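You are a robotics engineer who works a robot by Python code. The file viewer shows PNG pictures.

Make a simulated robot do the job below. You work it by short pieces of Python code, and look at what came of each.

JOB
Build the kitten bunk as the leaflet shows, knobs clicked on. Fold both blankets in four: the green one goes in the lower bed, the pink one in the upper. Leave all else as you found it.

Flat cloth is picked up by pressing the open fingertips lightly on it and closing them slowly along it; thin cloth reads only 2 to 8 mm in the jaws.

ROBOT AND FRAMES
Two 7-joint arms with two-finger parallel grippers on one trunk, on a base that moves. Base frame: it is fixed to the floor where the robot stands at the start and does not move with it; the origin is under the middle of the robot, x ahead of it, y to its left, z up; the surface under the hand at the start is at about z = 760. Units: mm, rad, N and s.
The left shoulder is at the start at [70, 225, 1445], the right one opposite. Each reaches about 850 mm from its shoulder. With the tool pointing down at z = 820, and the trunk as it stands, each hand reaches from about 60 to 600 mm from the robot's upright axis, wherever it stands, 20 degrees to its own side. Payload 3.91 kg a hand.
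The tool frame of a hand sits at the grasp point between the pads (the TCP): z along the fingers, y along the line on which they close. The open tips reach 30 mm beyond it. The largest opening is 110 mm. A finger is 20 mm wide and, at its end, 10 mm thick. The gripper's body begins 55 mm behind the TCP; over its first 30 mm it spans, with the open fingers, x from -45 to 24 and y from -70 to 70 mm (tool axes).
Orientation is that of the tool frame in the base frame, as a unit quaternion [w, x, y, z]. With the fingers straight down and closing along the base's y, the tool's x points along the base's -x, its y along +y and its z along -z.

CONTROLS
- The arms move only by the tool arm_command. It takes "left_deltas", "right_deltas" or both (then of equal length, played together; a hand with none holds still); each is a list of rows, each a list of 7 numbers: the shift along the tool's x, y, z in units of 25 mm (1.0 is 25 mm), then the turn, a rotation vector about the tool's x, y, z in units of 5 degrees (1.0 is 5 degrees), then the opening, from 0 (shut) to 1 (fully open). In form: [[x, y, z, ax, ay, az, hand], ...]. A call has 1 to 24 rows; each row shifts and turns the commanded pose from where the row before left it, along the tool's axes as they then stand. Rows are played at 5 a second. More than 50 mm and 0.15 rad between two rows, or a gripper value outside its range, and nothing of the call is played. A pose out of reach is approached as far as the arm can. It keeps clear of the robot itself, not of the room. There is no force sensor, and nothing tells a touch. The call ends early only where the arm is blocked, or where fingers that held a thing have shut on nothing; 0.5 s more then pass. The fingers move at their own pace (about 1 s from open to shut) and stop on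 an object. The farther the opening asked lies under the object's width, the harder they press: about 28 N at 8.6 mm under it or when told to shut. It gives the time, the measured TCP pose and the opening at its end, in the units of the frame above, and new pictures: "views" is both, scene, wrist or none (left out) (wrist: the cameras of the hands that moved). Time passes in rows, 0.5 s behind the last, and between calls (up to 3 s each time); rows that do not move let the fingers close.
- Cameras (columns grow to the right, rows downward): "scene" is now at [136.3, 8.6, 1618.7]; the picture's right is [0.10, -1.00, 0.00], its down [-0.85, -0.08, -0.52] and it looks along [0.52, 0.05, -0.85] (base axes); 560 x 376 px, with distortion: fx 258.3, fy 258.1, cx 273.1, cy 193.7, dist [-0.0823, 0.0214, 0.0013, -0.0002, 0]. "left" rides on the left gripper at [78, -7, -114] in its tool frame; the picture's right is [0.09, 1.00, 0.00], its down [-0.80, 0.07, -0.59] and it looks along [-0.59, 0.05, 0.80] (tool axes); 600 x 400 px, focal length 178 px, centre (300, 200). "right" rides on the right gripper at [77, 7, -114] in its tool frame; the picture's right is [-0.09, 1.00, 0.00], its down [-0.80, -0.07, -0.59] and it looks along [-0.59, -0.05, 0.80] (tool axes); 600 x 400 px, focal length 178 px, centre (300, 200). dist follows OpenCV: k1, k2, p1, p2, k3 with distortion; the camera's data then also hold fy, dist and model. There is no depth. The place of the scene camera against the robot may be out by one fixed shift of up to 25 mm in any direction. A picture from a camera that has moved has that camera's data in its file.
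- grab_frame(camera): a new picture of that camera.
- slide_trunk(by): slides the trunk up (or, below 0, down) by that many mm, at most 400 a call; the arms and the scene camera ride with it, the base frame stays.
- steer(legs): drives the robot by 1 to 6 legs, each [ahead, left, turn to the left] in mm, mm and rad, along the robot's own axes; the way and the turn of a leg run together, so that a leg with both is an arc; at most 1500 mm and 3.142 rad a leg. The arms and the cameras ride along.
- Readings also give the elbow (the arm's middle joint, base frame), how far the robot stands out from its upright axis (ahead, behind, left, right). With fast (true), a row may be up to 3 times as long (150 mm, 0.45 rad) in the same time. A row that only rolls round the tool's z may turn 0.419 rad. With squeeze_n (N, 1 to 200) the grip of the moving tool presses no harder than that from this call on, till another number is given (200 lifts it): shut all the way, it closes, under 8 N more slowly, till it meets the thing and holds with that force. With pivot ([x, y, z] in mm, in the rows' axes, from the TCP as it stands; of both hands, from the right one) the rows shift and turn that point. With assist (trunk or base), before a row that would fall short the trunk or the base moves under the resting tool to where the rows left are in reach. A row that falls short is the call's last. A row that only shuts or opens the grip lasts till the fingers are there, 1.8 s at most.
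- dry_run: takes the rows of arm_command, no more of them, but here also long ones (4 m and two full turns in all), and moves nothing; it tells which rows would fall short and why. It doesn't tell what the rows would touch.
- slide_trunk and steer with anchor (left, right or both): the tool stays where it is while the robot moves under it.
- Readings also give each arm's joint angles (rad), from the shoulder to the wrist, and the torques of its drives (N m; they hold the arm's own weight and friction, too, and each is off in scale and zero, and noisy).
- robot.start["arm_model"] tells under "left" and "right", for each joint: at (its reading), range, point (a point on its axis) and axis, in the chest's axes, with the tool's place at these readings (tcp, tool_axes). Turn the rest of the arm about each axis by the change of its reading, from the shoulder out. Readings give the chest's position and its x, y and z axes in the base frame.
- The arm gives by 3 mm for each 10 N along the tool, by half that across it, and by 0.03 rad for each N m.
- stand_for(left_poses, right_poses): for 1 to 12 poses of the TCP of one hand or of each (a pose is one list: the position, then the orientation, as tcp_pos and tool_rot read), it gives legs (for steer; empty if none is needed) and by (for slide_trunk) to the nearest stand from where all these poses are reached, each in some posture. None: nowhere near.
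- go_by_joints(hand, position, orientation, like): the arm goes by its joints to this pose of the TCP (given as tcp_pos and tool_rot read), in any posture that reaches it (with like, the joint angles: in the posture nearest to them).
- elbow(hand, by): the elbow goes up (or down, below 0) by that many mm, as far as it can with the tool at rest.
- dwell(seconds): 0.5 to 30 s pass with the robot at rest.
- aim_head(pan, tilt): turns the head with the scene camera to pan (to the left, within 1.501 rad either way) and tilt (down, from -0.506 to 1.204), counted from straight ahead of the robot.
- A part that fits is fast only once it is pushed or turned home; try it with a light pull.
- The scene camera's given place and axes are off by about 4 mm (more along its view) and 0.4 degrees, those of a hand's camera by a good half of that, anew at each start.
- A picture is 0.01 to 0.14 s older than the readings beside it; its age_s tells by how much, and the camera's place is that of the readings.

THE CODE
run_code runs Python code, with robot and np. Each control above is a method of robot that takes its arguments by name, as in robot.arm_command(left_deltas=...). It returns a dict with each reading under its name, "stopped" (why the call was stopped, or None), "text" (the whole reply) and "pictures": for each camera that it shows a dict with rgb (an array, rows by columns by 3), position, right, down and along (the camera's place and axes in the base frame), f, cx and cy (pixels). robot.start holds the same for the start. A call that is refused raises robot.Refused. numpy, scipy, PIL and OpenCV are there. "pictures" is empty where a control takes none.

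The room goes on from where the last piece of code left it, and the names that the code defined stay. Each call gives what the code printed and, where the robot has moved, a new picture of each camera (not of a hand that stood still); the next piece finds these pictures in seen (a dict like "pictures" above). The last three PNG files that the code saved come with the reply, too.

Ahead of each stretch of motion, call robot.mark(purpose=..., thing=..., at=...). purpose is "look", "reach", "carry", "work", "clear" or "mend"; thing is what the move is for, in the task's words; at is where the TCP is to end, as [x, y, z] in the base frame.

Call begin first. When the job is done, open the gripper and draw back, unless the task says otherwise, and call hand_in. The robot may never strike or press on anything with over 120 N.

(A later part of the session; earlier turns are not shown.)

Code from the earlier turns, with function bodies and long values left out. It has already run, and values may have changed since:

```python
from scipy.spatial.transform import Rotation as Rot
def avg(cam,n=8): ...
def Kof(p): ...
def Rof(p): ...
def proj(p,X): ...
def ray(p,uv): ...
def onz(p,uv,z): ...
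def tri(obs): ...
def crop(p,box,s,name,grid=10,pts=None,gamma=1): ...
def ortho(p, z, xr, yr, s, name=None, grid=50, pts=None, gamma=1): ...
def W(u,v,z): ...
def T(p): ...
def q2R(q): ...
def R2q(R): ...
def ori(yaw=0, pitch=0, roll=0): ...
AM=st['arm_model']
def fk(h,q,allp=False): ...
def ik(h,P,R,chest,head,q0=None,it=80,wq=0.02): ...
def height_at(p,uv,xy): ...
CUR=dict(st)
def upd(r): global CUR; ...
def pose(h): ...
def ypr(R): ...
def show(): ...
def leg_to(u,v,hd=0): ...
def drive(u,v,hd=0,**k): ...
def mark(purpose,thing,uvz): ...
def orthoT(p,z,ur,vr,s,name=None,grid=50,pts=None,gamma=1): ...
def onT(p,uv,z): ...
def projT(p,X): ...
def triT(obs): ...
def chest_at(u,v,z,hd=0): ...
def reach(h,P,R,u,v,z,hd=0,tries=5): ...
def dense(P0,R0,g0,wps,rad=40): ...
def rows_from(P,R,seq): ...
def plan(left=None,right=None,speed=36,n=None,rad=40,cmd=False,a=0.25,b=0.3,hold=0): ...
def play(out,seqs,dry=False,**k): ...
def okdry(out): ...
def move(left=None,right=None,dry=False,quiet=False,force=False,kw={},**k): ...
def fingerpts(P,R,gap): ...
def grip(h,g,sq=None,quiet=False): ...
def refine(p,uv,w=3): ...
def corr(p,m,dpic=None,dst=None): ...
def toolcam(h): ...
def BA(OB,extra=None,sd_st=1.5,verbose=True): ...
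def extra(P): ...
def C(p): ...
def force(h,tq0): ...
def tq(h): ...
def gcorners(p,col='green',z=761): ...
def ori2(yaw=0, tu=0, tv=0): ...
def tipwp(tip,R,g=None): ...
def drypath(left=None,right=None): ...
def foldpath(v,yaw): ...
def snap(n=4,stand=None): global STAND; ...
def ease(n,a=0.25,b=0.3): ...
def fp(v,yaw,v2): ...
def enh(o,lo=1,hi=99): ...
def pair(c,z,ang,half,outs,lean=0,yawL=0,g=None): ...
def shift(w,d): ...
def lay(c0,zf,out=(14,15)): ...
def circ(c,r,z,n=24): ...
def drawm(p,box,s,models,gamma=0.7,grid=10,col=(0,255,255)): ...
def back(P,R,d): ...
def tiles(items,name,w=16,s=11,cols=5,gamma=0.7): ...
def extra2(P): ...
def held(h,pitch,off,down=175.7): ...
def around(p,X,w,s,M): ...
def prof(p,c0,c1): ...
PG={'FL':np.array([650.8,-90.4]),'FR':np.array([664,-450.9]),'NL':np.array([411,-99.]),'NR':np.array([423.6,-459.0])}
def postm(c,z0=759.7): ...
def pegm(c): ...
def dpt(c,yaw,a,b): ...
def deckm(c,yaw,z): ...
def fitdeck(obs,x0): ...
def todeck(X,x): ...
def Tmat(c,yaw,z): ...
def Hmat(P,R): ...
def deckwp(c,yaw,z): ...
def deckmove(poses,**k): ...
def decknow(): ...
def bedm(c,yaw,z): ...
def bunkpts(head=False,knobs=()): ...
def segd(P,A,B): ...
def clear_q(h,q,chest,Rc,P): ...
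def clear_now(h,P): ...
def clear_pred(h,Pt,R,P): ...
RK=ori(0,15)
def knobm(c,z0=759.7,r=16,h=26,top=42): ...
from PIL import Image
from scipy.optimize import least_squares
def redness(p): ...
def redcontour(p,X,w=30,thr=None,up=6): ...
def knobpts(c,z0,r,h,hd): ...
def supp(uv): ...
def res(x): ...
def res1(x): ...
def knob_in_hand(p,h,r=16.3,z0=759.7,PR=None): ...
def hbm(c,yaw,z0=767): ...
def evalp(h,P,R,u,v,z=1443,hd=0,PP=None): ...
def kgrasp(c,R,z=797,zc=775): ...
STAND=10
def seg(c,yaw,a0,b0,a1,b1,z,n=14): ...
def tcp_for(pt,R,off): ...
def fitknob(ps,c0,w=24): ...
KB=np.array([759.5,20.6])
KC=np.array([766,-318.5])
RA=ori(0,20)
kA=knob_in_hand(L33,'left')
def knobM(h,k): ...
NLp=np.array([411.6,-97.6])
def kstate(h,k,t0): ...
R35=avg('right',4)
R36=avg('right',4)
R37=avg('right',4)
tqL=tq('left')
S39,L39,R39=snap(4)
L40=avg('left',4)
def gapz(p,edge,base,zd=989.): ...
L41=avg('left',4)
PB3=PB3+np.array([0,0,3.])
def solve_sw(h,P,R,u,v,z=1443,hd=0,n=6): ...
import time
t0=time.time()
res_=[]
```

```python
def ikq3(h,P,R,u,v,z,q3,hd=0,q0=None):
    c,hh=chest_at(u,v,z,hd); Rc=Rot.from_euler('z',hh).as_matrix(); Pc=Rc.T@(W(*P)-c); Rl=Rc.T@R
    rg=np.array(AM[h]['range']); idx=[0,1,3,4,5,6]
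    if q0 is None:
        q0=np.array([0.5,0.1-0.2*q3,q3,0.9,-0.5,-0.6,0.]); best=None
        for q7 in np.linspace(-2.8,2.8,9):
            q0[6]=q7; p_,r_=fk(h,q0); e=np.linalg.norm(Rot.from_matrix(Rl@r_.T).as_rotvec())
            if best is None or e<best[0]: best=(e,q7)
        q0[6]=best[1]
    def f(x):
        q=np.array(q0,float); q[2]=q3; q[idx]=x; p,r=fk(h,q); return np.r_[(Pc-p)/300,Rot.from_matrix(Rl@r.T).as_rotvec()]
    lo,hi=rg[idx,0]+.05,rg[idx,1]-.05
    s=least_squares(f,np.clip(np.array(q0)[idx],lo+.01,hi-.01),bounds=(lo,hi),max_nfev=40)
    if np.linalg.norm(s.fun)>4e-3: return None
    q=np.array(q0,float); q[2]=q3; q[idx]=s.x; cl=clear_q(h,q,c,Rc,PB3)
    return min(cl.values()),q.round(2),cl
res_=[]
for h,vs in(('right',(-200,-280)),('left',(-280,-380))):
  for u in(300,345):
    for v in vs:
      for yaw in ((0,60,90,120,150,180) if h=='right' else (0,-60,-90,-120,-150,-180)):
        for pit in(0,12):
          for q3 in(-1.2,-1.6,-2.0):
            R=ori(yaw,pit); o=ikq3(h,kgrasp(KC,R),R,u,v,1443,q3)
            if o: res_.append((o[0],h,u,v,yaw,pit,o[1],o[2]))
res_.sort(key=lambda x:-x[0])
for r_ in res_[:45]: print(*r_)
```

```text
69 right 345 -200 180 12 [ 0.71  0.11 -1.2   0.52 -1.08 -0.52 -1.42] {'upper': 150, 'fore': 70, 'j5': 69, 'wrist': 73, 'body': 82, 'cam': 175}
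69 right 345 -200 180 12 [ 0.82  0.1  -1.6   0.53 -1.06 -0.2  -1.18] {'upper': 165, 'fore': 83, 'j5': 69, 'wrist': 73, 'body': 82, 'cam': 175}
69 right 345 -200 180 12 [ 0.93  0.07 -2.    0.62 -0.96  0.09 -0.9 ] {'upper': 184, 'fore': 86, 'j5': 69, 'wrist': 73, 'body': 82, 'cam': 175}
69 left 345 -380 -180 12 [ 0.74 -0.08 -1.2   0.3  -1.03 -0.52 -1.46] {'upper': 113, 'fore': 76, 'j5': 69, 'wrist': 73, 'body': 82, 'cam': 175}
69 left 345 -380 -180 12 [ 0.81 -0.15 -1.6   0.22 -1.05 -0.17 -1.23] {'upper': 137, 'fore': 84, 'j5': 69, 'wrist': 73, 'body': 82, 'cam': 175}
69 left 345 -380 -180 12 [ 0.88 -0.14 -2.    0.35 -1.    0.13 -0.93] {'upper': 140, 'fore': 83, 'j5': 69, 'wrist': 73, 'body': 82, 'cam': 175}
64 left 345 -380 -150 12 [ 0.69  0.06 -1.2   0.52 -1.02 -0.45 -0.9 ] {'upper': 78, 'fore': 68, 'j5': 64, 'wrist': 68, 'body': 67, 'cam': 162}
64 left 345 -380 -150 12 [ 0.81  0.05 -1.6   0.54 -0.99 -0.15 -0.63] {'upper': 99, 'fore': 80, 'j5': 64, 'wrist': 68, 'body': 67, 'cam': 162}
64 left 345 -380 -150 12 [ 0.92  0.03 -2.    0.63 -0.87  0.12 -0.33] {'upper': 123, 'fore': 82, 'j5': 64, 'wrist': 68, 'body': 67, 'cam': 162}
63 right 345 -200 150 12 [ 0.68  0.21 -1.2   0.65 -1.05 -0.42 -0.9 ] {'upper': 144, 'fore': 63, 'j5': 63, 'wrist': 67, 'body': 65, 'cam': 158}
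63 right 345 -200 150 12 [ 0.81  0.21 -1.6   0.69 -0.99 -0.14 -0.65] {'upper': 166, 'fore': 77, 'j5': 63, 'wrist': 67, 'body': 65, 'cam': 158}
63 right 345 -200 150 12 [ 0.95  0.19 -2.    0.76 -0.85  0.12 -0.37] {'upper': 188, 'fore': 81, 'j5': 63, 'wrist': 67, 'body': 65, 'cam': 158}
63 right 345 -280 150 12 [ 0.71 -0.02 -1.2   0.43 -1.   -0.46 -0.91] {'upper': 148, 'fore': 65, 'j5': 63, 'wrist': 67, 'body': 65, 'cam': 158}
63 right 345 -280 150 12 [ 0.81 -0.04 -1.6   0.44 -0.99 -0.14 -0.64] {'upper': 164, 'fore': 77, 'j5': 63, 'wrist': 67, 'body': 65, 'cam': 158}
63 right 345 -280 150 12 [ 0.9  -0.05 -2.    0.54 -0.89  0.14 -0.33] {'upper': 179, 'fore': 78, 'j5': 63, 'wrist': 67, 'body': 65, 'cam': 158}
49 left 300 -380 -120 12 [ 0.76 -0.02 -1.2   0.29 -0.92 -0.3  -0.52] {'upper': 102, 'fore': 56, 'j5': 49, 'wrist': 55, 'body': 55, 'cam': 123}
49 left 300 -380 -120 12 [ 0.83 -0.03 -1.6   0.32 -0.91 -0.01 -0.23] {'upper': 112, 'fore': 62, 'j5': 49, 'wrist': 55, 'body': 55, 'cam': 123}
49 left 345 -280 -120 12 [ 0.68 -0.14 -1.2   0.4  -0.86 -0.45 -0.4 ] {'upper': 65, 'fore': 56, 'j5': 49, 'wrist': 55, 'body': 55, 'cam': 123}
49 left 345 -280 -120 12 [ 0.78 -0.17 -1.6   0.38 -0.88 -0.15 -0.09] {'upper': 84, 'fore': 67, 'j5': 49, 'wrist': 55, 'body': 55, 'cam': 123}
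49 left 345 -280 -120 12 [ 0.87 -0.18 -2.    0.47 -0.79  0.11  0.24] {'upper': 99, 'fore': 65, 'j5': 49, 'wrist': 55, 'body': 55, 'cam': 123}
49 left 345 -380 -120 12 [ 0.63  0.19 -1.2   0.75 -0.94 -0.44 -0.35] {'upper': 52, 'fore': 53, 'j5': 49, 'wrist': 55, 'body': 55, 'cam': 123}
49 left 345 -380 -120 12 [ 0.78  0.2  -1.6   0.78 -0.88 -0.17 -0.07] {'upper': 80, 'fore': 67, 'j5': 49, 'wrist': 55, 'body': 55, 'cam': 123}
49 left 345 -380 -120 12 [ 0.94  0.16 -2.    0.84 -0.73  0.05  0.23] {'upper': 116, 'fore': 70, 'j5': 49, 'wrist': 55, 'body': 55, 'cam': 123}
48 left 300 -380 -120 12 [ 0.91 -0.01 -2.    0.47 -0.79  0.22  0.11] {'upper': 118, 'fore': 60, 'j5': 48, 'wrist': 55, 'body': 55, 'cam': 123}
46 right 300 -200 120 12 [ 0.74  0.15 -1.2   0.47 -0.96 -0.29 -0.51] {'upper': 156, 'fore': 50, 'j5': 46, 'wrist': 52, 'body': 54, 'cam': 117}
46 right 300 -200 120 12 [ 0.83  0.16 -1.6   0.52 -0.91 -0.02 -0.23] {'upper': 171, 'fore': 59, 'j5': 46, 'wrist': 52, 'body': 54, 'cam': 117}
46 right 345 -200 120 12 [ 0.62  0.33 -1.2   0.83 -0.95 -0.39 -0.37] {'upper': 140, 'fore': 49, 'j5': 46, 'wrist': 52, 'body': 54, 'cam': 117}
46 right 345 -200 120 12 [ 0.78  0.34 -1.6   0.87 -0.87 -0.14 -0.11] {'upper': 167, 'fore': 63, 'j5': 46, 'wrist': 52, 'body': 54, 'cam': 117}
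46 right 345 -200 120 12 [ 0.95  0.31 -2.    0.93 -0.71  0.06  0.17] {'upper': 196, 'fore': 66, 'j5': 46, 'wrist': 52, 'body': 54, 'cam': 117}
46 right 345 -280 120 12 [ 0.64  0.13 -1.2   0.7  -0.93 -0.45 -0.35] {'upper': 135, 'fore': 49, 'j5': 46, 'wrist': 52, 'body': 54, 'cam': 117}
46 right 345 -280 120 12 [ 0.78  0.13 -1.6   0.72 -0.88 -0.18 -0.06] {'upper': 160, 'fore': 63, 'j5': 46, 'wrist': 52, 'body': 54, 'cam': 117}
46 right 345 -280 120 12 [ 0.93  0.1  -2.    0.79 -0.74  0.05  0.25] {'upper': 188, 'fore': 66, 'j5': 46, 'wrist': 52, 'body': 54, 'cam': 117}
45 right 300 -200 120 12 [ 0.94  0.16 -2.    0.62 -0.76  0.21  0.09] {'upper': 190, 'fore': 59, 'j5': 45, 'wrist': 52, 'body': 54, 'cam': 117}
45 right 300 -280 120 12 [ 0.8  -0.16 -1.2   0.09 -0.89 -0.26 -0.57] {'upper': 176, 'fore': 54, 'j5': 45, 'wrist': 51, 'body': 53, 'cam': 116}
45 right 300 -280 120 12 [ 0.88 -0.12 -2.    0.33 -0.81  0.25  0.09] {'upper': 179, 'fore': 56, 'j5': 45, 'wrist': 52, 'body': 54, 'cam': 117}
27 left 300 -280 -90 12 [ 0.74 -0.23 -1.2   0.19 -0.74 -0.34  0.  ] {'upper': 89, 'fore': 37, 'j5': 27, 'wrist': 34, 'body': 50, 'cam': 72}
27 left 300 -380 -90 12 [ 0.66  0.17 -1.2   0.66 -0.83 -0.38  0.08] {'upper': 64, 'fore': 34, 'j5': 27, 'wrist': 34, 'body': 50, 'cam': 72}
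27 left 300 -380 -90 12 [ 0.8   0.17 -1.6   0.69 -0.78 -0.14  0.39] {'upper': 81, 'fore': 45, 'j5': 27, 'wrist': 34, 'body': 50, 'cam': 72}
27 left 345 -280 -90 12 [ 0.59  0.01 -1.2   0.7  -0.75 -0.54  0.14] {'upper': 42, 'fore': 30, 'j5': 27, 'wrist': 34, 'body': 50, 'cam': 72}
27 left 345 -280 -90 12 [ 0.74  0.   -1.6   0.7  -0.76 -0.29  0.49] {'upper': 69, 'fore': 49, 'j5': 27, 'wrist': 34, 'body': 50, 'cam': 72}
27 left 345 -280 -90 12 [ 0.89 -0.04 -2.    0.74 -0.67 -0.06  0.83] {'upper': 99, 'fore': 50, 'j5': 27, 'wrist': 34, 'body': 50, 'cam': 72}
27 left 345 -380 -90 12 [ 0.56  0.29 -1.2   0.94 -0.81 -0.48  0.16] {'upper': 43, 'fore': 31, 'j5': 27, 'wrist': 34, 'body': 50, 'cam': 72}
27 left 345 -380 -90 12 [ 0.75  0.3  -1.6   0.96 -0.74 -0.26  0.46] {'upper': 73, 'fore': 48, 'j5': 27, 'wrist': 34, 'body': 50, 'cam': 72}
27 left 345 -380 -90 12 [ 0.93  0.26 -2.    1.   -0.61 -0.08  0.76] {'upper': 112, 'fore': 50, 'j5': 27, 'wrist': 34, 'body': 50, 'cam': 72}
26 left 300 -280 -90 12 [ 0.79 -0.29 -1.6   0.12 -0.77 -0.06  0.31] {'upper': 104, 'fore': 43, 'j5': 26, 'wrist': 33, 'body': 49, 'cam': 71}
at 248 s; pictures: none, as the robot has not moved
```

```python
def tcpk(c,z,R): return kgrasp(c,R,z+37.3,z+15.3)
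for u,v in((310,-200),(335,-200),(335,-240)):
    print('stand',u,v)
    for yaw,pit in((120,12),(135,12),(135,18),(150,12)):
        R=ori(yaw,pit)
        for q3 in(-1.2,-1.6):
            a=ikq3('right',kgrasp(KC,R),R,u,v,1443,q3); b=ikq3('right',tcpk(PG['FR'],1025,R),R,u,v,1443,q3)
            print('  C',yaw,pit,q3,a and (a[0],a[1]),'| FR',b and (b[0],b[1]))
    for yaw,pit in((0,0),(-180,10),(-180,18)):
        R=ori(yaw,pit)
        for q3 in(-0.3,-1.2,-1.6):
            a=ikq3('left',kgrasp(KB,R),R,u,v,1443,q3); b=ikq3('left',tcpk(PG['FL'],1025,R),R,u,v,1443,q3)
            print('  B',yaw,pit,q3,a and (a[0],a[1]),'| FL',b and (b[0],b[1]))
```

```text
stand 310 -200
  C 120 12 -1.2 (46, array([ 0.7 ,  0.2 , -1.2 ,  0.57, -0.96, -0.32, -0.47])) | FR (91, array([ 0.88,  1.18, -1.2 ,  2.  , -1.37, -0.13,  0.21]))
  C 120 12 -1.6 (46, array([ 0.82,  0.21, -1.6 ,  0.62, -0.9 , -0.05, -0.19])) | FR (91, array([ 1.22,  1.21, -1.6 ,  2.02, -1.25, -0.06,  0.24]))
  C 135 12 -1.2 (55, array([ 0.75,  0.12, -1.2 ,  0.41, -1.  , -0.32, -0.77])) | FR None
  C 135 12 -1.6 (56, array([ 0.84,  0.12, -1.6 ,  0.46, -0.96, -0.02, -0.49])) | FR (91, array([ 1.23,  1.15, -1.6 ,  1.98, -1.31, -0.05,  0.01]))
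  C 135 18 -1.2 None | FR None
  C 135 18 -1.6 None | FR (91, array([ 1.23,  1.15, -1.6 ,  1.9 , -1.31,  0.08, -0.06]))
  C 150 12 -1.2 (63, array([ 0.8 , -0.02, -1.2 ,  0.16, -1.01, -0.3 , -1.11])) | FR None
  C 150 12 -1.6 (63, array([ 0.84, -0.07, -1.6 ,  0.13, -1.01,  0.02, -0.87])) | FR (91, array([ 1.24,  1.1 , -1.6 ,  1.95, -1.37, -0.05, -0.22]))
  B 0 0 -0.3 (61, array([ 0.21,  0.24, -0.3 ,  0.98, -0.6 , -1.04,  0.78])) | FL (38, array([-0.27, -0.01, -0.3 ,  2.17, -0.24, -1.93,  0.52]))
  B 0 0 -1.2 (61, array([ 0.61,  0.47, -1.2 ,  0.89, -0.87, -0.5 ,  1.64])) | FL None
  B 0 0 -1.6 (61, array([ 0.79,  0.47, -1.6 ,  0.91, -0.83, -0.29,  1.91])) | FL None
  B -180 10 -0.3 (86, array([ 0.41,  0.19, -0.3 ,  0.69, -0.76, -1.1 , -2.28])) | FL None
  B -180 10 -1.2 (86, array([ 0.74,  0.26, -1.2 ,  0.48, -1.05, -0.41, -1.59])) | FL None
  B -180 10 -1.6 (86, array([ 0.84,  0.25, -1.6 ,  0.51, -1.02, -0.11, -1.34])) | FL None
  B -180 18 -0.3 (98, array([ 0.64,  0.11, -0.3 ,  0.29, -0.73, -1.1 , -2.38])) | FL None
  B -180 18 -1.2 None | FL None
  B -180 18 -1.6 None | FL None
stand 335 -200
  C 120 12 -1.2 (46, array([ 0.64,  0.3 , -1.2 ,  0.77, -0.96, -0.37, -0.4 ])) | FR (91, array([ 0.84,  1.25, -1.2 ,  2.09, -1.34, -0.14,  0.23]))
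  C 120 12 -1.6 (46, array([ 0.8 ,  0.31, -1.6 ,  0.81, -0.88, -0.12, -0.13])) | FR (91, array([ 1.19,  1.27, -1.6 ,  2.1 , -1.23, -0.09,  0.26]))
  C 135 12 -1.2 (55, array([ 0.67,  0.24, -1.2 ,  0.67, -1.01, -0.38, -0.67])) | FR (91, array([ 0.86,  1.19, -1.2 ,  2.05, -1.42, -0.14, -0.  ]))
  C 135 12 -1.6 (56, array([ 0.81,  0.24, -1.6 ,  0.71, -0.94, -0.11, -0.4 ])) | FR (91, array([ 1.21,  1.21, -1.6 ,  2.07, -1.29, -0.08,  0.03]))
  C 135 18 -1.2 (64, array([ 0.73,  0.14, -1.2 ,  0.42, -1.07, -0.23, -0.77])) | FR None
  C 135 18 -1.6 (64, array([ 0.82,  0.16, -1.6 ,  0.5 , -1.  ,  0.06, -0.5 ])) | FR (91, array([ 1.21,  1.21, -1.6 ,  1.99, -1.29,  0.05, -0.03]))
  C 150 12 -1.2 (63, array([ 0.7 ,  0.17, -1.2 ,  0.56, -1.04, -0.4 , -0.94])) | FR None
  C 150 12 -1.6 (63, array([ 0.82,  0.17, -1.6 ,  0.6 , -0.99, -0.11, -0.68])) | FR (91, array([ 1.22,  1.16, -1.6 ,  2.04, -1.36, -0.08, -0.19]))
  B 0 0 -0.3 (61, array([ 0.12,  0.27, -0.3 ,  1.09, -0.62, -1.05,  0.83])) | FL (38, array([-0.35, -0.  , -0.3 ,  2.23, -0.31, -1.91,  0.58]))
  B 0 0 -1.2 (61, array([ 0.56,  0.53, -1.2 ,  1.02, -0.86, -0.54,  1.69])) | FL None
  B 0 0 -1.6 (61, array([ 0.76,  0.54, -1.6 ,  1.04, -0.81, -0.34,  1.94])) | FL None
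  B -180 10 -0.3 (86, array([ 0.32,  0.22, -0.3 ,  0.82, -0.83, -1.11, -2.19])) | FL None
  B -180 10 -1.2 (86, array([ 0.67,  0.37, -1.2 ,  0.7 , -1.06, -0.45, -1.49])) | FL None
  B -180 10 -1.6 (86, array([ 0.81,  0.37, -1.6 ,  0.74, -1.  , -0.18, -1.25])) | FL None
  B -180 18 -0.3 (98, array([ 0.5 ,  0.16, -0.3 ,  0.51, -0.88, -1.14, -2.21])) | FL None
  B -180 18 -1.2 None | FL None
  B -180 18 -1.6 None | FL None
stand 335 -240
  C 120 12 -1.2 (46, array([ 0.65,  0.2 , -1.2 ,  0.71, -0.95, -0.4 , -0.38])) | FR (91, array([ 0.85,  1.13, -1.2 ,  2.1 , -1.39, -0.2 ,  0.35]))
  C 120 12 -1.6 (46, array([ 0.79,  0.21, -1.6 ,  0.75, -0.88, -0.14, -0.1 ])) | FR (91, array([ 1.19,  1.15, -1.6 ,  2.12, -1.24, -0.13,  0.39]))
  C 135 12 -1.2 (55, array([ 0.68,  0.14, -1.2 ,  0.59, -0.99, -0.41, -0.65])) | FR None
  C 135 12 -1.6 (56, array([ 0.81,  0.14, -1.6 ,  0.63, -0.94, -0.12, -0.38])) | FR (91, array([ 1.21,  1.1 , -1.6 ,  2.08, -1.3 , -0.11,  0.16]))
  C 135 18 -1.2 (64, array([ 0.75,  0.03, -1.2 ,  0.32, -1.04, -0.24, -0.76])) | FR None
  C 135 18 -1.6 (64, array([ 0.82,  0.04, -1.6 ,  0.4 , -1.  ,  0.06, -0.49])) | FR (91, array([ 1.21,  1.11, -1.6 ,  2.02, -1.29,  0.02,  0.08]))
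  C 150 12 -1.2 (63, array([ 0.72,  0.06, -1.2 ,  0.47, -1.02, -0.42, -0.93])) | FR None
  C 150 12 -1.6 (63, array([ 0.82,  0.05, -1.6 ,  0.49, -1.  , -0.11, -0.67])) | FR (91, array([ 1.22,  1.05, -1.6 ,  2.05, -1.37, -0.1 , -0.07]))
  B 0 0 -0.3 (61, array([ 0.15,  0.35, -0.3 ,  1.06, -0.72, -0.98,  0.89])) | FL (38, array([-0.37,  0.14, -0.3 ,  2.28,  0.05, -1.89,  0.28]))
  B 0 0 -1.2 (61, array([ 0.56,  0.6 , -1.2 ,  1.01, -0.85, -0.48,  1.64])) | FL None
  B 0 0 -1.6 (61, array([ 0.76,  0.61, -1.6 ,  1.04, -0.79, -0.29,  1.88])) | FL None
  B -180 10 -0.3 (86, array([ 0.34,  0.29, -0.3 ,  0.78, -0.89, -1.05, -2.19])) | FL None
  B -180 10 -1.2 (86, array([ 0.67,  0.43, -1.2 ,  0.69, -1.06, -0.4 , -1.54])) | FL None
  B -180 10 -1.6 (86, array([ 0.81,  0.44, -1.6 ,  0.73, -0.99, -0.14, -1.31])) | FL None
  B -180 18 -0.3 (98, array([ 0.52,  0.22, -0.3 ,  0.47, -0.91, -1.09, -2.25])) | FL None
  B -180 18 -1.2 None | FL None
  B -180 18 -1.6 None | FL None
at 248 s; pictures: none, as the robot has not moved
```

```python
for u,v in((330,-200),(330,-140),(280,-200),(220,-200),(150,-200)):
    print('stand',u,v)
    for yaw,pit in((0,0),(0,6),(-180,6),(-165,12)):
        R=ori(yaw,pit); s=''
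        for q3 in(-0.6,-0.9,-1.2,-1.6,-2.0,-2.3):
            b=ikq3('left',tcpk(PG['FL'],1024,R),R,u,v,1443,q3)
            if b: s+=f'\n        {b[0]} {b[1]}'
        print('   FL',yaw,pit,s)
```

```text
stand 330 -200
   FL 0 0 
   FL 0 6 
        29 [-0.25  0.35 -0.6   2.27  0.32 -1.8   0.37]
   FL -180 6 
        31 [ 1.55  0.58 -2.    2.08 -1.2  -0.12 -0.11]
        31 [ 1.82  0.43 -2.3   2.11 -0.92 -0.   -0.01]
   FL -165 12 
        39 [ 1.55  0.62 -2.    2.03 -1.16  0.01  0.06]
        39 [ 1.8   0.48 -2.3   2.06 -0.89  0.12  0.16]
stand 330 -140
   FL 0 0 
        37 [-0.18  0.11 -0.6   2.13 -0.01 -1.92  0.62]
   FL 0 6 
        29 [-0.22  0.16 -0.6   2.18 -0.19 -1.83  0.8 ]
        29 [-0.01  0.36 -0.9   2.17  0.48 -1.85  0.48]
   FL -180 6 
        31 [ 1.57  0.36 -2.    1.99 -1.17 -0.06  0.03]
        31 [ 1.85  0.18 -2.3   2.03 -0.83  0.08  0.16]
   FL -165 12 
        39 [ 1.57  0.41 -2.    1.95 -1.13  0.05  0.2 ]
        39 [ 1.83  0.25 -2.3   1.99 -0.8   0.19  0.33]
stand 280 -200
   FL 0 0 
   FL 0 6 
   FL -180 6 
        31 [ 1.58  0.55 -2.    1.92 -1.19 -0.03 -0.22]
        31 [ 1.82  0.41 -2.3   1.96 -0.92  0.1  -0.11]
   FL -165 12 
        39 [ 1.58  0.57 -2.    1.86 -1.17  0.1  -0.04]
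        39 [ 1.81  0.44 -2.3   1.9  -0.9   0.23  0.07]
stand 220 -200
   FL 0 0 
        37 [ 1.59  0.51 -2.    1.79 -1.16 -0.07  2.83]
        37 [ 1.82  0.39 -2.3   1.83 -0.9   0.07  2.95]
   FL 0 6 
        29 [ 1.26  0.61 -1.6   1.83 -1.39 -0.39  2.76]
        29 [ 1.58  0.54 -2.    1.87 -1.13 -0.21  2.87]
   FL -180 6 
        31 [ 1.59  0.48 -2.    1.7  -1.19  0.07 -0.36]
        31 [ 1.81  0.36 -2.3   1.74 -0.93  0.22 -0.23]
   FL -165 12 
        39 [ 1.58  0.48 -2.    1.62 -1.18  0.2  -0.18]
        39 [ 1.79  0.37 -2.3   1.67 -0.92  0.35 -0.04]
stand 150 -200
   FL 0 0 
        37 [ 1.32  0.47 -1.6   1.44 -1.4  -0.2   2.53]
        37 [ 1.59  0.41 -2.    1.5  -1.15  0.05  2.67]
        37 [ 1.78  0.3  -2.3   1.55 -0.91  0.21  2.82]
   FL 0 6 
        29 [ 1.31  0.52 -1.6   1.55 -1.35 -0.31  2.57]
        29 [ 1.59  0.46 -2.    1.61 -1.11 -0.09  2.71]
        29 [ 1.79  0.34 -2.3   1.65 -0.88  0.06  2.86]
   FL -180 6 
        31 [ 1.58  0.36 -2.    1.38 -1.21  0.18 -0.54]
        31 [ 1.76  0.26 -2.3   1.44 -0.95  0.36 -0.38]
   FL -165 12 
        39 [ 1.56  0.34 -2.    1.27 -1.23  0.31 -0.36]
        39 [ 1.73  0.25 -2.3   1.35 -0.96  0.5  -0.19]
at 248 s; pictures: none, as the robot has not moved
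```

```python
RB=ori(-170,14); RC=ori(135,12)
for z in(1080,1120):
  for q3 in(-1.6,-1.9,-2.1):
    print(z,q3,'R',ikq3('right',(491,-394,z),RC,46.4,-267,1443,q3),'\n      L',ikq3('left',(481,-10,z),RB,46.4,-267,1443,q3))
for q3 in(-1.6,-1.9,-2.1):
    print('FR92',ikq3('right',tcpk(PG['FR'],1024,ori(92,12)),ori(92,12),330,-200,1443,q3))
    print('C',ikq3('right',kgrasp(KC,RC),RC,330,-200,1443,q3))
    print('B',ikq3('left',kgrasp(KB,RB),RB,330,-200,1443,q3))
    print('FL',ikq3('left',tcpk(PG['FL'],1024,RB),RB,330,-200,1443,q3))
```

```text
1080 -1.6 R (94, array([ 1.34,  0.66, -1.6 ,  1.65, -1.38,  0.01,  0.19]), {'upper': 348, 'fore': 276, 'j5': 197, 'wrist': 132, 'body': 94, 'cam': 139}) 
      L None
1080 -1.9 R (94, array([ 1.56,  0.63, -1.9 ,  1.69, -1.18,  0.15,  0.27]), {'upper': 383, 'fore': 276, 'j5': 197, 'wrist': 132, 'body': 94, 'cam': 139}) 
      L (43, array([ 1.55,  0.85, -1.9 ,  1.63, -1.37,  0.17, -0.62]), {'upper': 381, 'fore': 218, 'j5': 147, 'wrist': 88, 'body': 43, 'cam': 101})
1080 -2.1 R (94, array([ 1.7 ,  0.58, -2.1 ,  1.72, -1.03,  0.24,  0.34]), {'upper': 402, 'fore': 275, 'j5': 197, 'wrist': 132, 'body': 94, 'cam': 139}) 
      L (43, array([ 1.69,  0.81, -2.1 ,  1.66, -1.26,  0.25, -0.58]), {'upper': 391, 'fore': 218, 'j5': 147, 'wrist': 88, 'body': 43, 'cam': 101})
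1120 -1.6 R None 
      L None
1120 -1.9 R (132, array([ 1.66,  0.65, -1.9 ,  1.75, -1.22,  0.22,  0.32]), {'upper': 402, 'fore': 313, 'j5': 234, 'wrist': 167, 'body': 132, 'cam': 179}) 
      L None
1120 -2.1 R (132, array([ 1.81,  0.6 , -2.1 ,  1.78, -1.07,  0.31,  0.38]), {'upper': 420, 'fore': 311, 'j5': 234, 'wrist': 167, 'body': 132, 'cam': 179}) 
      L (77, array([ 1.79,  0.83, -2.1 ,  1.72, -1.32,  0.31, -0.56]), {'upper': 404, 'fore': 255, 'j5': 181, 'wrist': 117, 'body': 77, 'cam': 128})
FR92 (90, array([ 1.16,  1.34, -1.6 ,  2.16, -1.12, -0.15,  0.7 ]), {'upper': 339, 'fore': 266, 'j5': 182, 'wrist': 109, 'body': 90, 'cam': 129})
C (56, array([ 0.82,  0.22, -1.6 ,  0.67, -0.94, -0.09, -0.42]), {'upper': 167, 'fore': 69, 'j5': 56, 'wrist': 61, 'body': 59, 'cam': 140})
B (99, array([ 0.83,  0.26, -1.6 ,  0.5 , -1.07, -0.05, -1.18]), {'upper': 171, 'fore': 139, 'j5': 106, 'wrist': 108, 'body': 99, 'cam': 205})
FL None
FR92 (90, array([ 1.43,  1.33, -1.9 ,  2.16, -1.05, -0.13,  0.72]), {'upper': 343, 'fore': 266, 'j5': 182, 'wrist': 109, 'body': 90, 'cam': 129})
C (56, array([ 0.91,  0.21, -1.9 ,  0.73, -0.84,  0.09, -0.2 ]), {'upper': 185, 'fore': 72, 'j5': 56, 'wrist': 61, 'body': 59, 'cam': 140})
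B (99, array([ 0.91,  0.26, -1.9 ,  0.58, -0.97,  0.16, -0.98]), {'upper': 182, 'fore': 132, 'j5': 106, 'wrist': 108, 'body': 99, 'cam': 205})
FL (42, array([ 1.47,  0.62, -1.9 ,  1.98, -1.26,  0.02, -0.06]), {'upper': 311, 'fore': 208, 'j5': 128, 'wrist': 65, 'body': 42, 'cam': 145})
FR92 (90, array([ 1.61,  1.31, -2.1 ,  2.17, -1.  , -0.11,  0.74]), {'upper': 345, 'fore': 266, 'j5': 182, 'wrist': 109, 'body': 90, 'cam': 129})
C (56, array([ 0.98,  0.19, -2.1 ,  0.77, -0.74,  0.2 , -0.05]), {'upper': 196, 'fore': 71, 'j5': 56, 'wrist': 61, 'body': 59, 'cam': 140})
B (99, array([ 0.97,  0.26, -2.1 ,  0.65, -0.88,  0.27, -0.83]), {'upper': 191, 'fore': 126, 'j5': 106, 'wrist': 108, 'body': 99, 'cam': 205})
FL (42, array([ 1.64,  0.56, -2.1 ,  2.01, -1.1 ,  0.1 , -0.  ]), {'upper': 311, 'fore': 206, 'j5': 128, 'wrist': 65, 'body': 42, 'cam': 145})
at 248 s; pictures: none, as the robot has not moved
```

```python
move(left=[(tcp_for(np.r_[412.3,-98,983.5],RA,kA[1]),RA,0)],n=3,cmd=True,quiet=True); kstate('left',kA,tqL)
PLk=T(pose('left')[0]); PRk=T(pose('right')[0])
mark('clear','red knobs',PLk+[0,0,70])
move(left=[(PLk+[0,0,.5],RA,0.39)],right=[(PRk+[0,0,.5],RK,0.39)],n=2,hold=2,cmd=True,quiet=True)
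print(CUR['left_finger_gap'],CUR['right_finger_gap'])
wl=[(PLk+[-2,0,60],RA,0.39),((412,-40,1090),ori(-35,20),0.42),((445,5,1080),ori(-105,18),0.46),((481,0,1062),RB,0.5)]
wr=[(PRk+[0,0,58],RK,0.39),((440,-440,1088),ori(40,18),0.42),((470,-415,1088),ori(90,16),0.46),((491,-394,1085),RC,0.5)]
move(left=wl,right=wr,speed=40,rad=30,dry=True)
```

```text
left knob base [413.2 -98.  987.4] F [ 1.6 -1.7 -7.2] ypr [-0.44 20.45  0.05] gap 32.8
42.8 42.8
rows 27 right hand would fall short: row 6, 7, 8, 9, 10, 11, 12, 13, 14, 15, 16, 17, 18, 19, 20, 21, 22, 23, 24 (row 6: the arm would meet the robot's body; short by 5.0 mm and 0.105 rad; another posture of the arm reaches the last pose; with assist the robot looks for a place from which the rows are in reach)
at 250 s; pictures: scene, right, left
```

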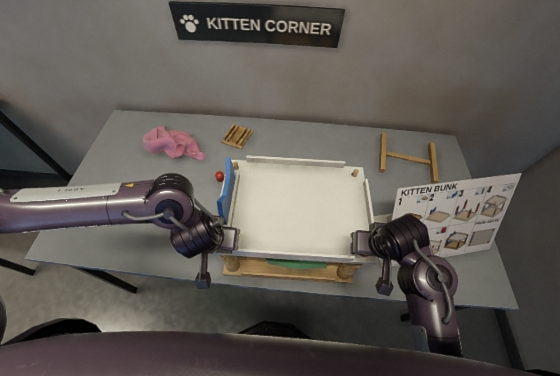

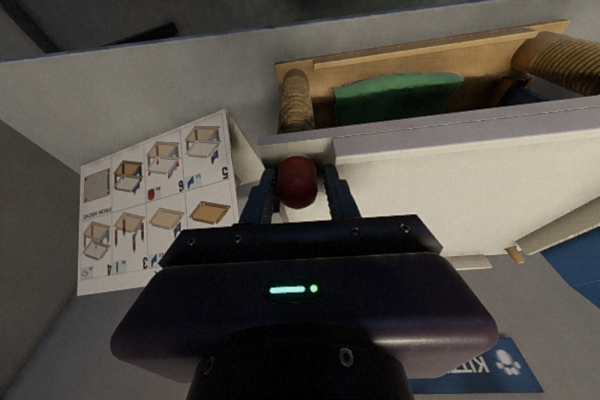

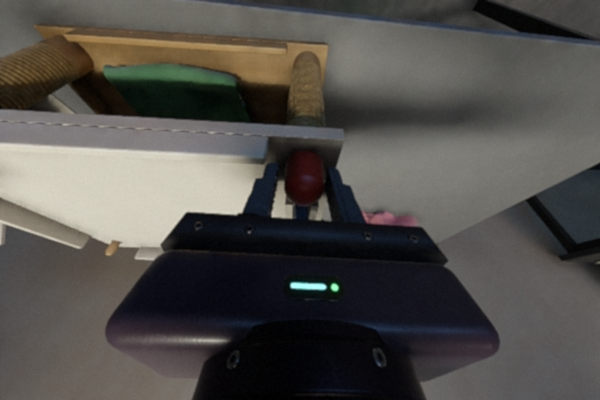

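```python
Rr=ori(0,28); wr=[(PRk+[0,0,55],ori(0,17),0.39),((470,-440,1120),Rr,0.5)]
move(left=wl,right=wr,speed=42,rad=30,dry=True)
print(drypath(left=wl))
c,hh=chest_at(46.4,-267,1443,0.27); Rc=Rot.from_euler('z',hh).as_matrix()
qa=ikq3('right',(470,-440,1120),Rr,46.4,-267,1443,0.0,q0=np.array(CUR['right_joint angles']))[1]
qb=ikq3('right',(491,-394,1100),RC,46.4,-267,1443,-1.8)[1]; print(qa,qb)
for t in np.linspace(0,1,9):
    q=qa*(1-t)+qb*t; p,r_=fk('right',q); print(T(Rc@p+c).round(),ypr(Rc@r_),clear_q('right',q,c,Rc,PB3))
```

```text
rows 27 every row is in reach
every row is in reach
[-0.23  0.    0.    2.28 -0.78 -1.57  0.78] [ 1.53  0.66 -1.8   1.71 -1.27  0.14  0.27]
[ 470. -438. 1117.] [ 0.25 27.64  0.06] {'upper': 293, 'fore': 199, 'j5': 189, 'wrist': 132, 'body': 118, 'cam': 142}
[ 522. -331. 1177.] [26.38 43.17 -3.14] {'upper': 239, 'fore': 198, 'j5': 205, 'wrist': 196, 'body': 186, 'cam': 160}
[ 524. -235. 1219.] [ 61.64  50.76 -18.8 ] {'upper': 200, 'fore': 191, 'j5': 234, 'wrist': 222, 'body': 180, 'cam': 189}
[ 497. -167. 1227.] [ 95.83  46.84 -34.63] {'upper': 180, 'fore': 185, 'j5': 259, 'wrist': 192, 'body': 159, 'cam': 201}
[ 467. -139. 1201.] [117.96  36.67 -38.52] {'upper': 187, 'fore': 195, 'j5': 237, 'wrist': 166, 'body': 142, 'cam': 198}
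[ 450. -156. 1157.] [130.63  26.36 -33.06] {'upper': 221, 'fore': 221, 'j5': 221, 'wrist': 148, 'body': 128, 'cam': 189}
[ 454. -213. 1115.] [137.11  18.64 -22.78] {'upper': 270, 'fore': 251, 'j5': 220, 'wrist': 158, 'body': 120, 'cam': 177}
[ 472. -297. 1093.] [138.41  14.07 -10.92] {'upper': 327, 'fore': 274, 'j5': 212, 'wrist': 158, 'body': 118, 'cam': 171}
[ 491. -393. 1098.] [134.81  12.14   0.07] {'upper': 381, 'fore': 294, 'j5': 214, 'wrist': 148, 'body': 111, 'cam': 157}
at 250 s; pictures: scene
```

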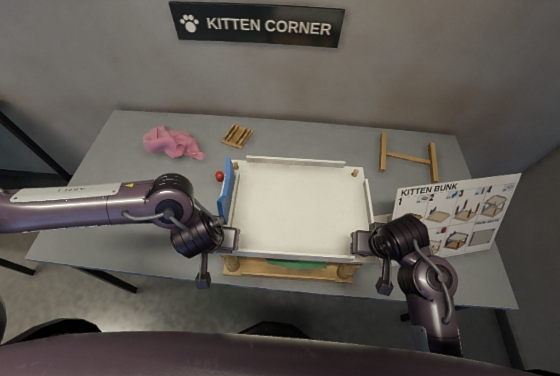

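```python
for p1,p2,p3,z in((25,28,24,1080),(28,35,30,1085),(22,22,20,1070),(30,40,35,1090)):
  for vv in(-440,-400):
    wr=[(PRk+[0,0,48],ori(0,18),0.39),((455,vv-5,z),ori(30,p1),0.42),((485,vv,z),ori(70,p2),0.46),((491,(vv-394)/2,z),ori(105,p3),0.5),((491,-394,z),RC,0.5)]
    print(p1,p2,p3,z,vv,drypath(right=wr)[:230])
```

```text
25 28 24 1080 -440 right hand would fall short: row 3, 4, 5 (row 3: the arm would meet the robot's body; short by 27.0 mm and 0.611 rad; another posture of the arm reaches the last pose; with assist the robot looks for a place from which the rows ar
25 28 24 1080 -400 right hand would fall short: row 3, 4, 5 (row 3: the arm would meet the robot's body; short by 24.0 mm and 0.559 rad; another posture of the arm reaches the last pose; with assist the robot looks for a place from which the rows ar
28 35 30 1085 -440 right hand would fall short: row 2, 3, 4, 5 (row 2: the arm would meet the robot's body; short by 10.0 mm and 0.14 rad; another posture of the arm reaches the last pose; with assist the robot looks for a place from which the rows 
28 35 30 1085 -400 right hand would fall short: row 2, 4, 5 (row 2: the arm would meet the robot's body; short by 7.0 mm and 0.052 rad; another posture of the arm reaches the last pose; with assist the robot looks for a place from which the rows are
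22 22 20 1070 -440 right hand would fall short: row 4, 5 (row 4: the arm would meet the robot's body; short by 5.0 mm and 0.14 rad; another posture of the arm reaches the last pose; with assist the robot looks for a place from which the rows are in 
22 22 20 1070 -400 right hand would fall short: row 4, 5 (row 4: the arm would meet the robot's body; short by 1.0 mm and 0.07 rad; another posture of the arm reaches the last pose; with assist the robot looks for a place from which the rows are in 
30 40 35 1090 -440 right hand would fall short: row 2, 3, 4, 5 (row 2: the arm would meet the robot's body; short by 11.0 mm and 0.14 rad; another posture of the arm reaches the last pose; with assist the robot looks for a place from which the rows 
30 40 35 1090 -400 right hand would fall short: row 2, 3, 4, 5 (row 2: the arm would meet the robot's body; short by 11.0 mm and 0.087 rad; another posture of the arm reaches the last pose; with assist the robot looks for a place from which the rows
at 250 s; pictures: scene
```

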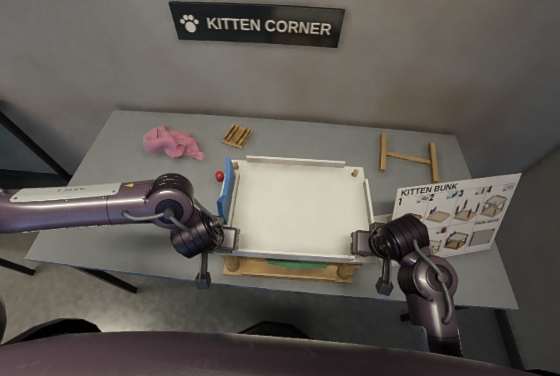

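```python
for p1,p2,p3,z in((18,16,14,1065),(15,12,12,1065),(20,18,14,1062)):
  for uu,vv in((491,-380),(540,-380),(540,-340)):
    wr=[(PRk+[0,0,42],ori(0,16),0.39),((455,-440,z+4),ori(25,p1),0.42),((uu,vv,z),ori(70,p2),0.46),((uu,(vv-394)/2,z),ori(105,p3),0.5),((491,-394,z),RC,0.5)]
    print(p1,p2,p3,z,uu,vv,drypath(right=wr)[:150])
```

```text
18 16 14 1065 491 -380 right hand would fall short: row 5 (row 5: the arm would meet the robot's body; short by 3.0 mm and 0.244 rad; another posture of the arm reaches the 
18 16 14 1065 540 -380 right hand would fall short: row 3, 5 (row 3: the arm would meet the robot's body; short by 9.0 mm and 0.07 rad; another posture of the arm reaches th
18 16 14 1065 540 -340 right hand would fall short: row 3, 5 (row 3: the arm would meet the robot's body; short by 33.0 mm and 0.209 rad; another posture of the arm reaches 
15 12 12 1065 491 -380 right hand would fall short: row 5 (row 5: joint 6 at its end (1 is at the shoulder); short by 3.0 mm and 0.192 rad; another posture of the arm reache
15 12 12 1065 540 -380 right hand would fall short: row 5 (row 5: joint 6 at its end (1 is at the shoulder); short by 15.0 mm and 0.157 rad; another posture of the arm reach
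15 12 12 1065 540 -340 right hand would fall short: row 5 (row 5: joint 6 at its end (1 is at the shoulder); short by 15.0 mm and 0.14 rad; another posture of the arm reache
20 18 14 1062 491 -380 right hand would fall short: row 5 (row 5: joint 6 at its end (1 is at the shoulder); short by 3.0 mm and 0.122 rad; another posture of the arm reache
20 18 14 1062 540 -380 right hand would fall short: row 3, 5 (row 3: the arm would meet the robot's body; short by 41.0 mm and 0.314 rad; another posture of the arm reaches 
20 18 14 1062 540 -340 right hand would fall short: row 3, 5 (row 3: the arm would meet the robot's body; short by 53.0 mm and 0.314 rad; another posture of the arm reaches
at 250 s; pictures: scene
```

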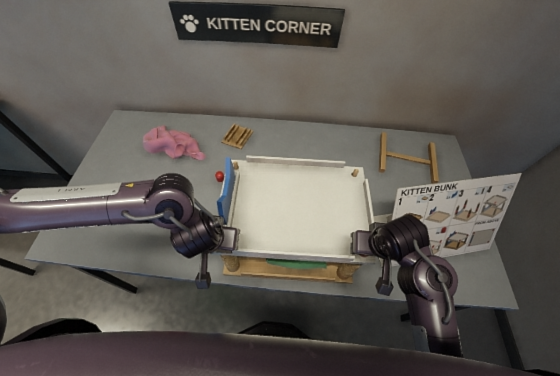

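```python
for P_,R_ in(((480,-410,1068),ori(30,20)),((480,-410,1068),ori(60,18)),((480,-410,1068),ori(0,22))):
    print(P_,ypr(R_)); q=np.array(CUR['right_joint angles'])
    for q3 in np.arange(0.2,-2.01,-0.2):
        o=ikq3('right',P_,R_,46.4,-267,1443,q3,q0=q)
        if o: q=o[1]; print('    ',q,(T(Rc@fk('right',q,True)[2][3]+c)).round())
```

```text
(480, -410, 1068) [30. 20.  0.]
     [-0.13 -0.34  0.2   2.06 -0.94 -1.63  0.11] [ 104. -396. 1159.]
     [-0.21 -0.2   0.    2.1  -0.31 -1.6  -0.29] [  80. -433. 1151.]
     [-0.19 -0.07 -0.2   2.1   0.38 -1.6  -0.73] [  85. -467. 1146.]
     [-0.07  0.06 -0.4   2.04  1.09 -1.65 -1.19] [ 119. -502. 1143.]
(480, -410, 1068) [60. 18.  0.]
     [-0.12 -0.26  0.    2.03  0.12 -1.77 -1.21] [ 107. -415. 1153.]
     [-0.06 -0.07 -0.2   2.    0.72 -1.8  -1.55] [ 123. -467. 1144.]
     [ 0.06  0.12 -0.4   1.94  1.25 -1.91 -1.82] [ 158. -520. 1146.]
(480, -410, 1068) [ 0. 22. -0.]
     [-0.06 -0.05  0.    2.02 -1.35 -1.62  1.33] [ 124. -477. 1143.]
     [-0.16  0.14 -0.2   2.11 -0.52 -1.55  0.76] [  94. -530. 1146.]
     [-0.15  0.24 -0.4   2.12  0.2  -1.54  0.27] [  97. -556. 1151.]
     [-0.05  0.31 -0.6   2.08  0.85 -1.56 -0.18] [ 124. -573. 1154.]
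     [ 0.13  0.36 -0.8   2.01  1.42 -1.63 -0.56] [ 173. -584. 1162.]
at 250 s; pictures: none, as the robot has not moved
```

```python
for P_,R_ in(((480,-430,1068),ori(0,30)),((480,-430,1068),ori(0,36)),((480,-430,1068),ori(20,33))):
    print(P_,ypr(R_)); q=np.array(CUR['right_joint angles'])
    for q3 in np.arange(0.0,-2.01,-0.2):
        o=ikq3('right',P_,R_,46.4,-267,1443,q3,q0=q)
        if o: q=o[1]; print('    ',q,(T(Rc@fk('right',q,True)[2][3]+c)).round(),o[0])
```

```text
(480, -430, 1068) [ 0. 30. -0.]
     [-0.25  0.29 -0.4   2.17  0.39 -1.35  0.1 ] [  68. -571. 1158.] 69
     [ 1.47  0.86 -2.    2.14 -0.93 -0.8   2.67] [ 330. -707. 1414.] 69
(480, -430, 1068) [-0. 36. -0.]
     [-0.33  0.14 -0.4   2.18  0.66 -1.16 -0.27] [  43. -527. 1155.] 63
     [ 0.03  0.81 -0.6   2.19 -0.5  -1.19  1.42] [ 146. -702. 1229.] 63
     [ 0.25  0.91 -0.8   2.18 -0.67 -1.16  1.74] [ 185. -720. 1257.] 63
     [ 0.45  0.97 -1.    2.18 -0.74 -1.12  1.93] [ 212. -730. 1283.] 63
     [ 0.65  1.   -1.2   2.17 -0.78 -1.09  2.08] [ 236. -734. 1306.] 63
     [ 0.84  1.   -1.4   2.17 -0.79 -1.06  2.2 ] [ 258. -733. 1327.] 63
     [ 1.03  0.99 -1.6   2.17 -0.8  -1.03  2.31] [ 278. -731. 1350.] 63
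     [ 1.22  0.96 -1.8   2.17 -0.79 -0.99  2.41] [ 297. -726. 1375.] 63
     [ 1.4   0.91 -2.    2.17 -0.77 -0.96  2.53] [ 316. -717. 1402.] 63
(480, -430, 1068) [20. 33.  0.]
     [-0.12  0.57 -0.2   2.15 -0.97 -1.01  1.17] [ 112. -651. 1188.] 67
     [ 0.01  0.79 -0.4   2.15 -0.91 -0.92  1.37] [ 143. -700. 1227.] 67
     [ 0.16  0.93 -0.6   2.16 -0.85 -0.86  1.5 ] [ 169. -726. 1260.] 67
     [ 0.33  1.02 -0.8   2.16 -0.79 -0.82  1.59] [ 191. -740. 1288.] 67
     [ 0.5   1.08 -1.    2.17 -0.75 -0.79  1.66] [ 207. -748. 1312.] 67
     [ 0.68  1.11 -1.2   2.17 -0.71 -0.77  1.72] [ 223. -752. 1331.] 67
     [ 0.86  1.12 -1.4   2.17 -0.67 -0.75  1.78] [ 237. -753. 1349.] 67
     [ 1.04  1.12 -1.6   2.17 -0.63 -0.73  1.83] [ 251. -753. 1368.] 67
     [ 1.22  1.11 -1.8   2.18 -0.59 -0.71  1.89] [ 263. -752. 1387.] 67
     [ 1.4   1.08 -2.    2.18 -0.54 -0.69  1.95] [ 276. -747. 1409.] 67
at 250 s; pictures: none, as the robot has not moved
```

```python
Rr=ori(8,34); wr=[(PRk+[0,0,48],ori(0,17),0.39),((480,-428,1072),Rr,0.5)]
mark('reach','red knobs',(759,21,797))
move(left=wl,right=wr,speed=42,rad=30)
r=upd(robot.elbow(hand='right',by=220)); show(); print(r['text'][:200])
```

```text
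rows 27
t 256.8 stopped None base uv [  46.45 -266.98] head 0.27 chest z 1442.7 out [560.0, 260.0, 520.0, 380.0]
  left [ 480.32   -0.06 1061.2 ] ypr [-169.68   13.9     0.05] gap 54.8 elb [ 329.2   169.43 1436.  ] q [ 1.58  0.84 -1.99  1.62 -1.3   0.18 -0.64] tq [13.58  0.21  9.58 -1.26 -0.31  0.09  0.06]
  right [ 479.65 -428.65 1072.8 ] ypr [ 7.91 34.16 -0.05] gap 54.8 elb [  46.67 -582.01 1164.  ] q [-0.31  0.32 -0.2   2.21 -0.31 -1.23  0.55] tq [5.   0.71 1.42 7.49 0.28 0.5  0.03]
t 259.6 stopped None base uv [  46.45 -266.98] head 0.27 chest z 1442.8 out [560.0, 260.0, 510.0, 540.0]
  left [ 480.8    -0.19 1061.5 ] ypr [-169.68   13.9     0.05] gap 54.8 elb [ 329.2   169.43 1440.  ] q [ 1.6   0.84 -2.01  1.62 -1.28  0.19 -0.63] tq [13.69 -0.14  8.98 -0.66 -0.23  0.07  0.11]
  right [ 480.62 -428.91 1072.8 ] ypr [ 7.64 34.07  0.05] gap 54.8 elb [ 259.99 -743.87 1359.  ] q [ 1.04  1.06 -1.58  2.19 -0.75 -0.91  2.14] tq [ 9.93  2.31  6.35  3.28  0.61 -0.2   0.  ]
clock: 259.6
left_tcp_pos: [464.4, 124.5, 1061.5]
left_tool_rot: [0.027, 0.969, 0.218, -0.118]
left_finger_gap: 54.8
left_joint angles: [1.597, 0.84, -2.014, 1.623, -1.285, 0.19, -0.627]
left_joint to
at 260 s; pictures: scene, right, left
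```

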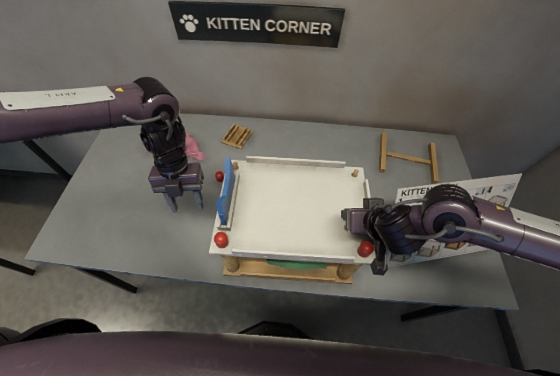

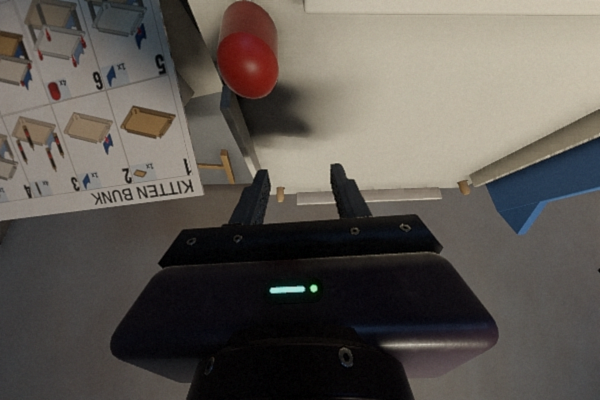

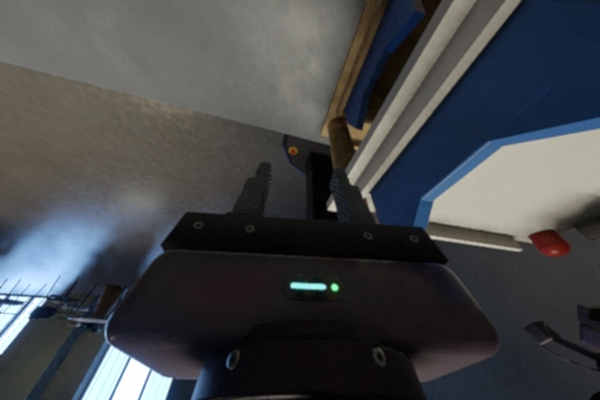

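```python
S42,L42,R42=snap(4)
drive(330,-200,0); STAND=11
S43,L43,R43=snap(4)
print(clear_now('left',PB3),clear_now('right',PB3))
print('B',fitknob([L43],KB),fitknob([S43],KB))
tC=kgrasp(KC,RC); tB=kgrasp(KB,RB)
wr=[((785,-345,1040),ori(70,18),0.5),((780,-332,960),RC,0.5)]
wl=[(back(tB,RB,150)+[0,15,0],RB,0.5),(back(tB,RB,65),RB,0.5)]
move(left=wl,right=wr,speed=38,dry=True)
```

```text
t 262.6 stopped None base uv [ 331.72 -199.86] head -0.25 chest z 1442.8 out [560.0, 260.0, 510.0, 540.0]
  left [ 764.58   64.12 1060.9 ] ypr [-170.     13.99   -0.05] gap 54.8 elb [ 613.64  233.87 1440.  ] q [ 1.59  0.84 -2.01  1.62 -1.28  0.19 -0.63] tq [13.83 -0.22  9.3  -0.64 -0.32 -0.06  0.12]
  right [ 762.35 -364.15 1072.3 ] ypr [ 7.44 33.96  0.26] gap 54.8 elb [ 538.64 -677.87 1359.  ] q [ 1.04  1.05 -1.58  2.19 -0.76 -0.9   2.14] tq [10.27  3.06  5.96  3.47  0.69 -0.33  0.08]
{'upper': 311, 'fore': 305, 'j5': 252, 'wrist': 200, 'body': 161, 'cam': 264} {'upper': 294, 'fore': 229, 'j5': 167, 'wrist': 105, 'body': 96, 'cam': 103}
B (array([756. ,  19.1]), np.float64(1.03)) (array([758.7,  21.1]), np.float64(0.71))
rows 23 every row is in reach
at 263 s; pictures: scene, right, left
```

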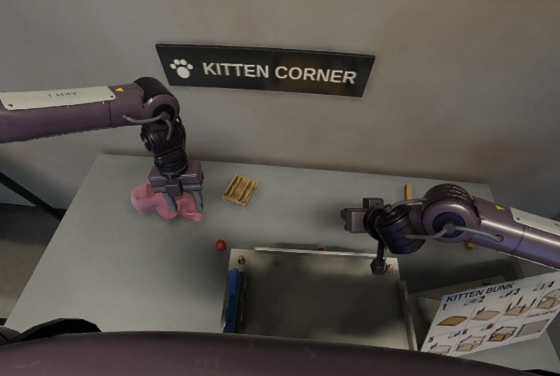

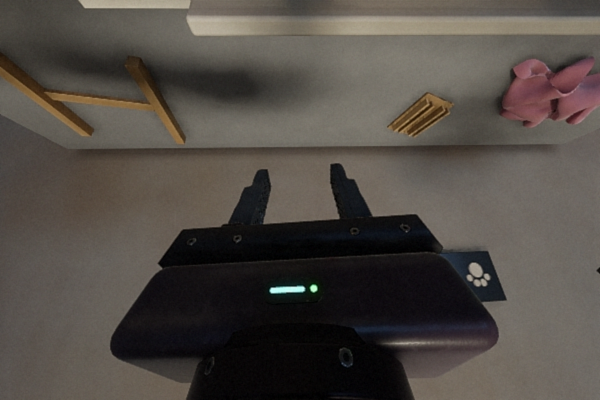

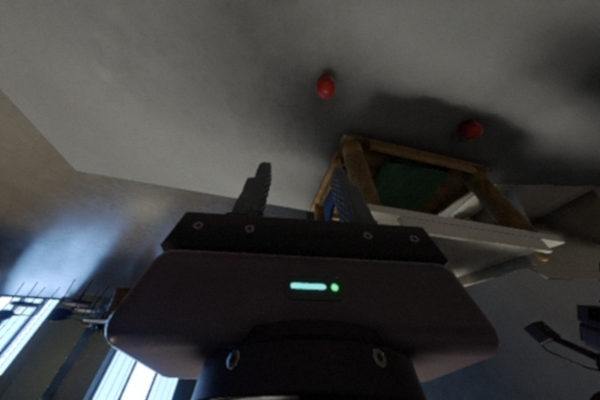

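```python
RC=ori(148,12); tC=kgrasp(KC,RC)
wr=[((792,-345,1040),ori(78,18),0.5),((808,-334,950),RC,0.5)]
wl=[(back(tB,RB,150)+[0,15,0],RB,0.5),(back(tB,RB,65),RB,0.5)]
mark('reach','red knobs',tC)
move(left=wl,right=wr,speed=40)
S44,L44,R44=snap(4)
print(clear_now('left',PB3),clear_now('right',PB3))
print('B',fitknob([L44],KB,30),'C',fitknob([R44],KC,30),fitknob([L43],KC))
print(clear_pred('right',tC,RC,PB3))
```

```text
rows 24
t 267.9 stopped None base uv [ 331.82 -199.89] head -0.25 chest z 1442.2 out [590.0, 260.0, 410.0, 400.0]
  left [779.75  23.81 860.3 ] ypr [-170.02   13.91    0.09] gap 54.8 elb [ 650.89  129.64 1319.  ] q [ 1.15  0.42 -2.08  0.97 -0.96  0.2  -0.75] tq [14.86  0.63  5.55 -1.21 -0.29  0.02  0.1 ]
  right [ 807.19 -334.05  950.7 ] ypr [147.75  12.1   -0.14] gap 54.8 elb [ 669.79 -528.78 1365.  ] q [ 1.32  0.41 -1.99  1.22 -1.04  0.16 -0.16] tq [17.12  0.5   5.83 -0.07 -0.12  0.21  0.08]
{'upper': 257, 'fore': 173, 'j5': 126, 'wrist': 107, 'body': 81, 'cam': 204} {'upper': 297, 'fore': 208, 'j5': 140, 'wrist': 96, 'body': 53, 'cam': 180}
B (array([757.5,  18.9]), np.float64(1.64)) C (array([ 764.6, -319.6]), np.float64(0.51)) (array([ 762.7, -320.6]), np.float64(0.91))
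(np.float64(0.2), array([ 0.98,  0.12, -2.11,  0.67, -0.8 ,  0.24, -0.29]), {'upper': 191, 'fore': 73, 'j5': 60, 'wrist': 65, 'body': 65, 'cam': 155})
at 268 s; pictures: scene, right, left
```

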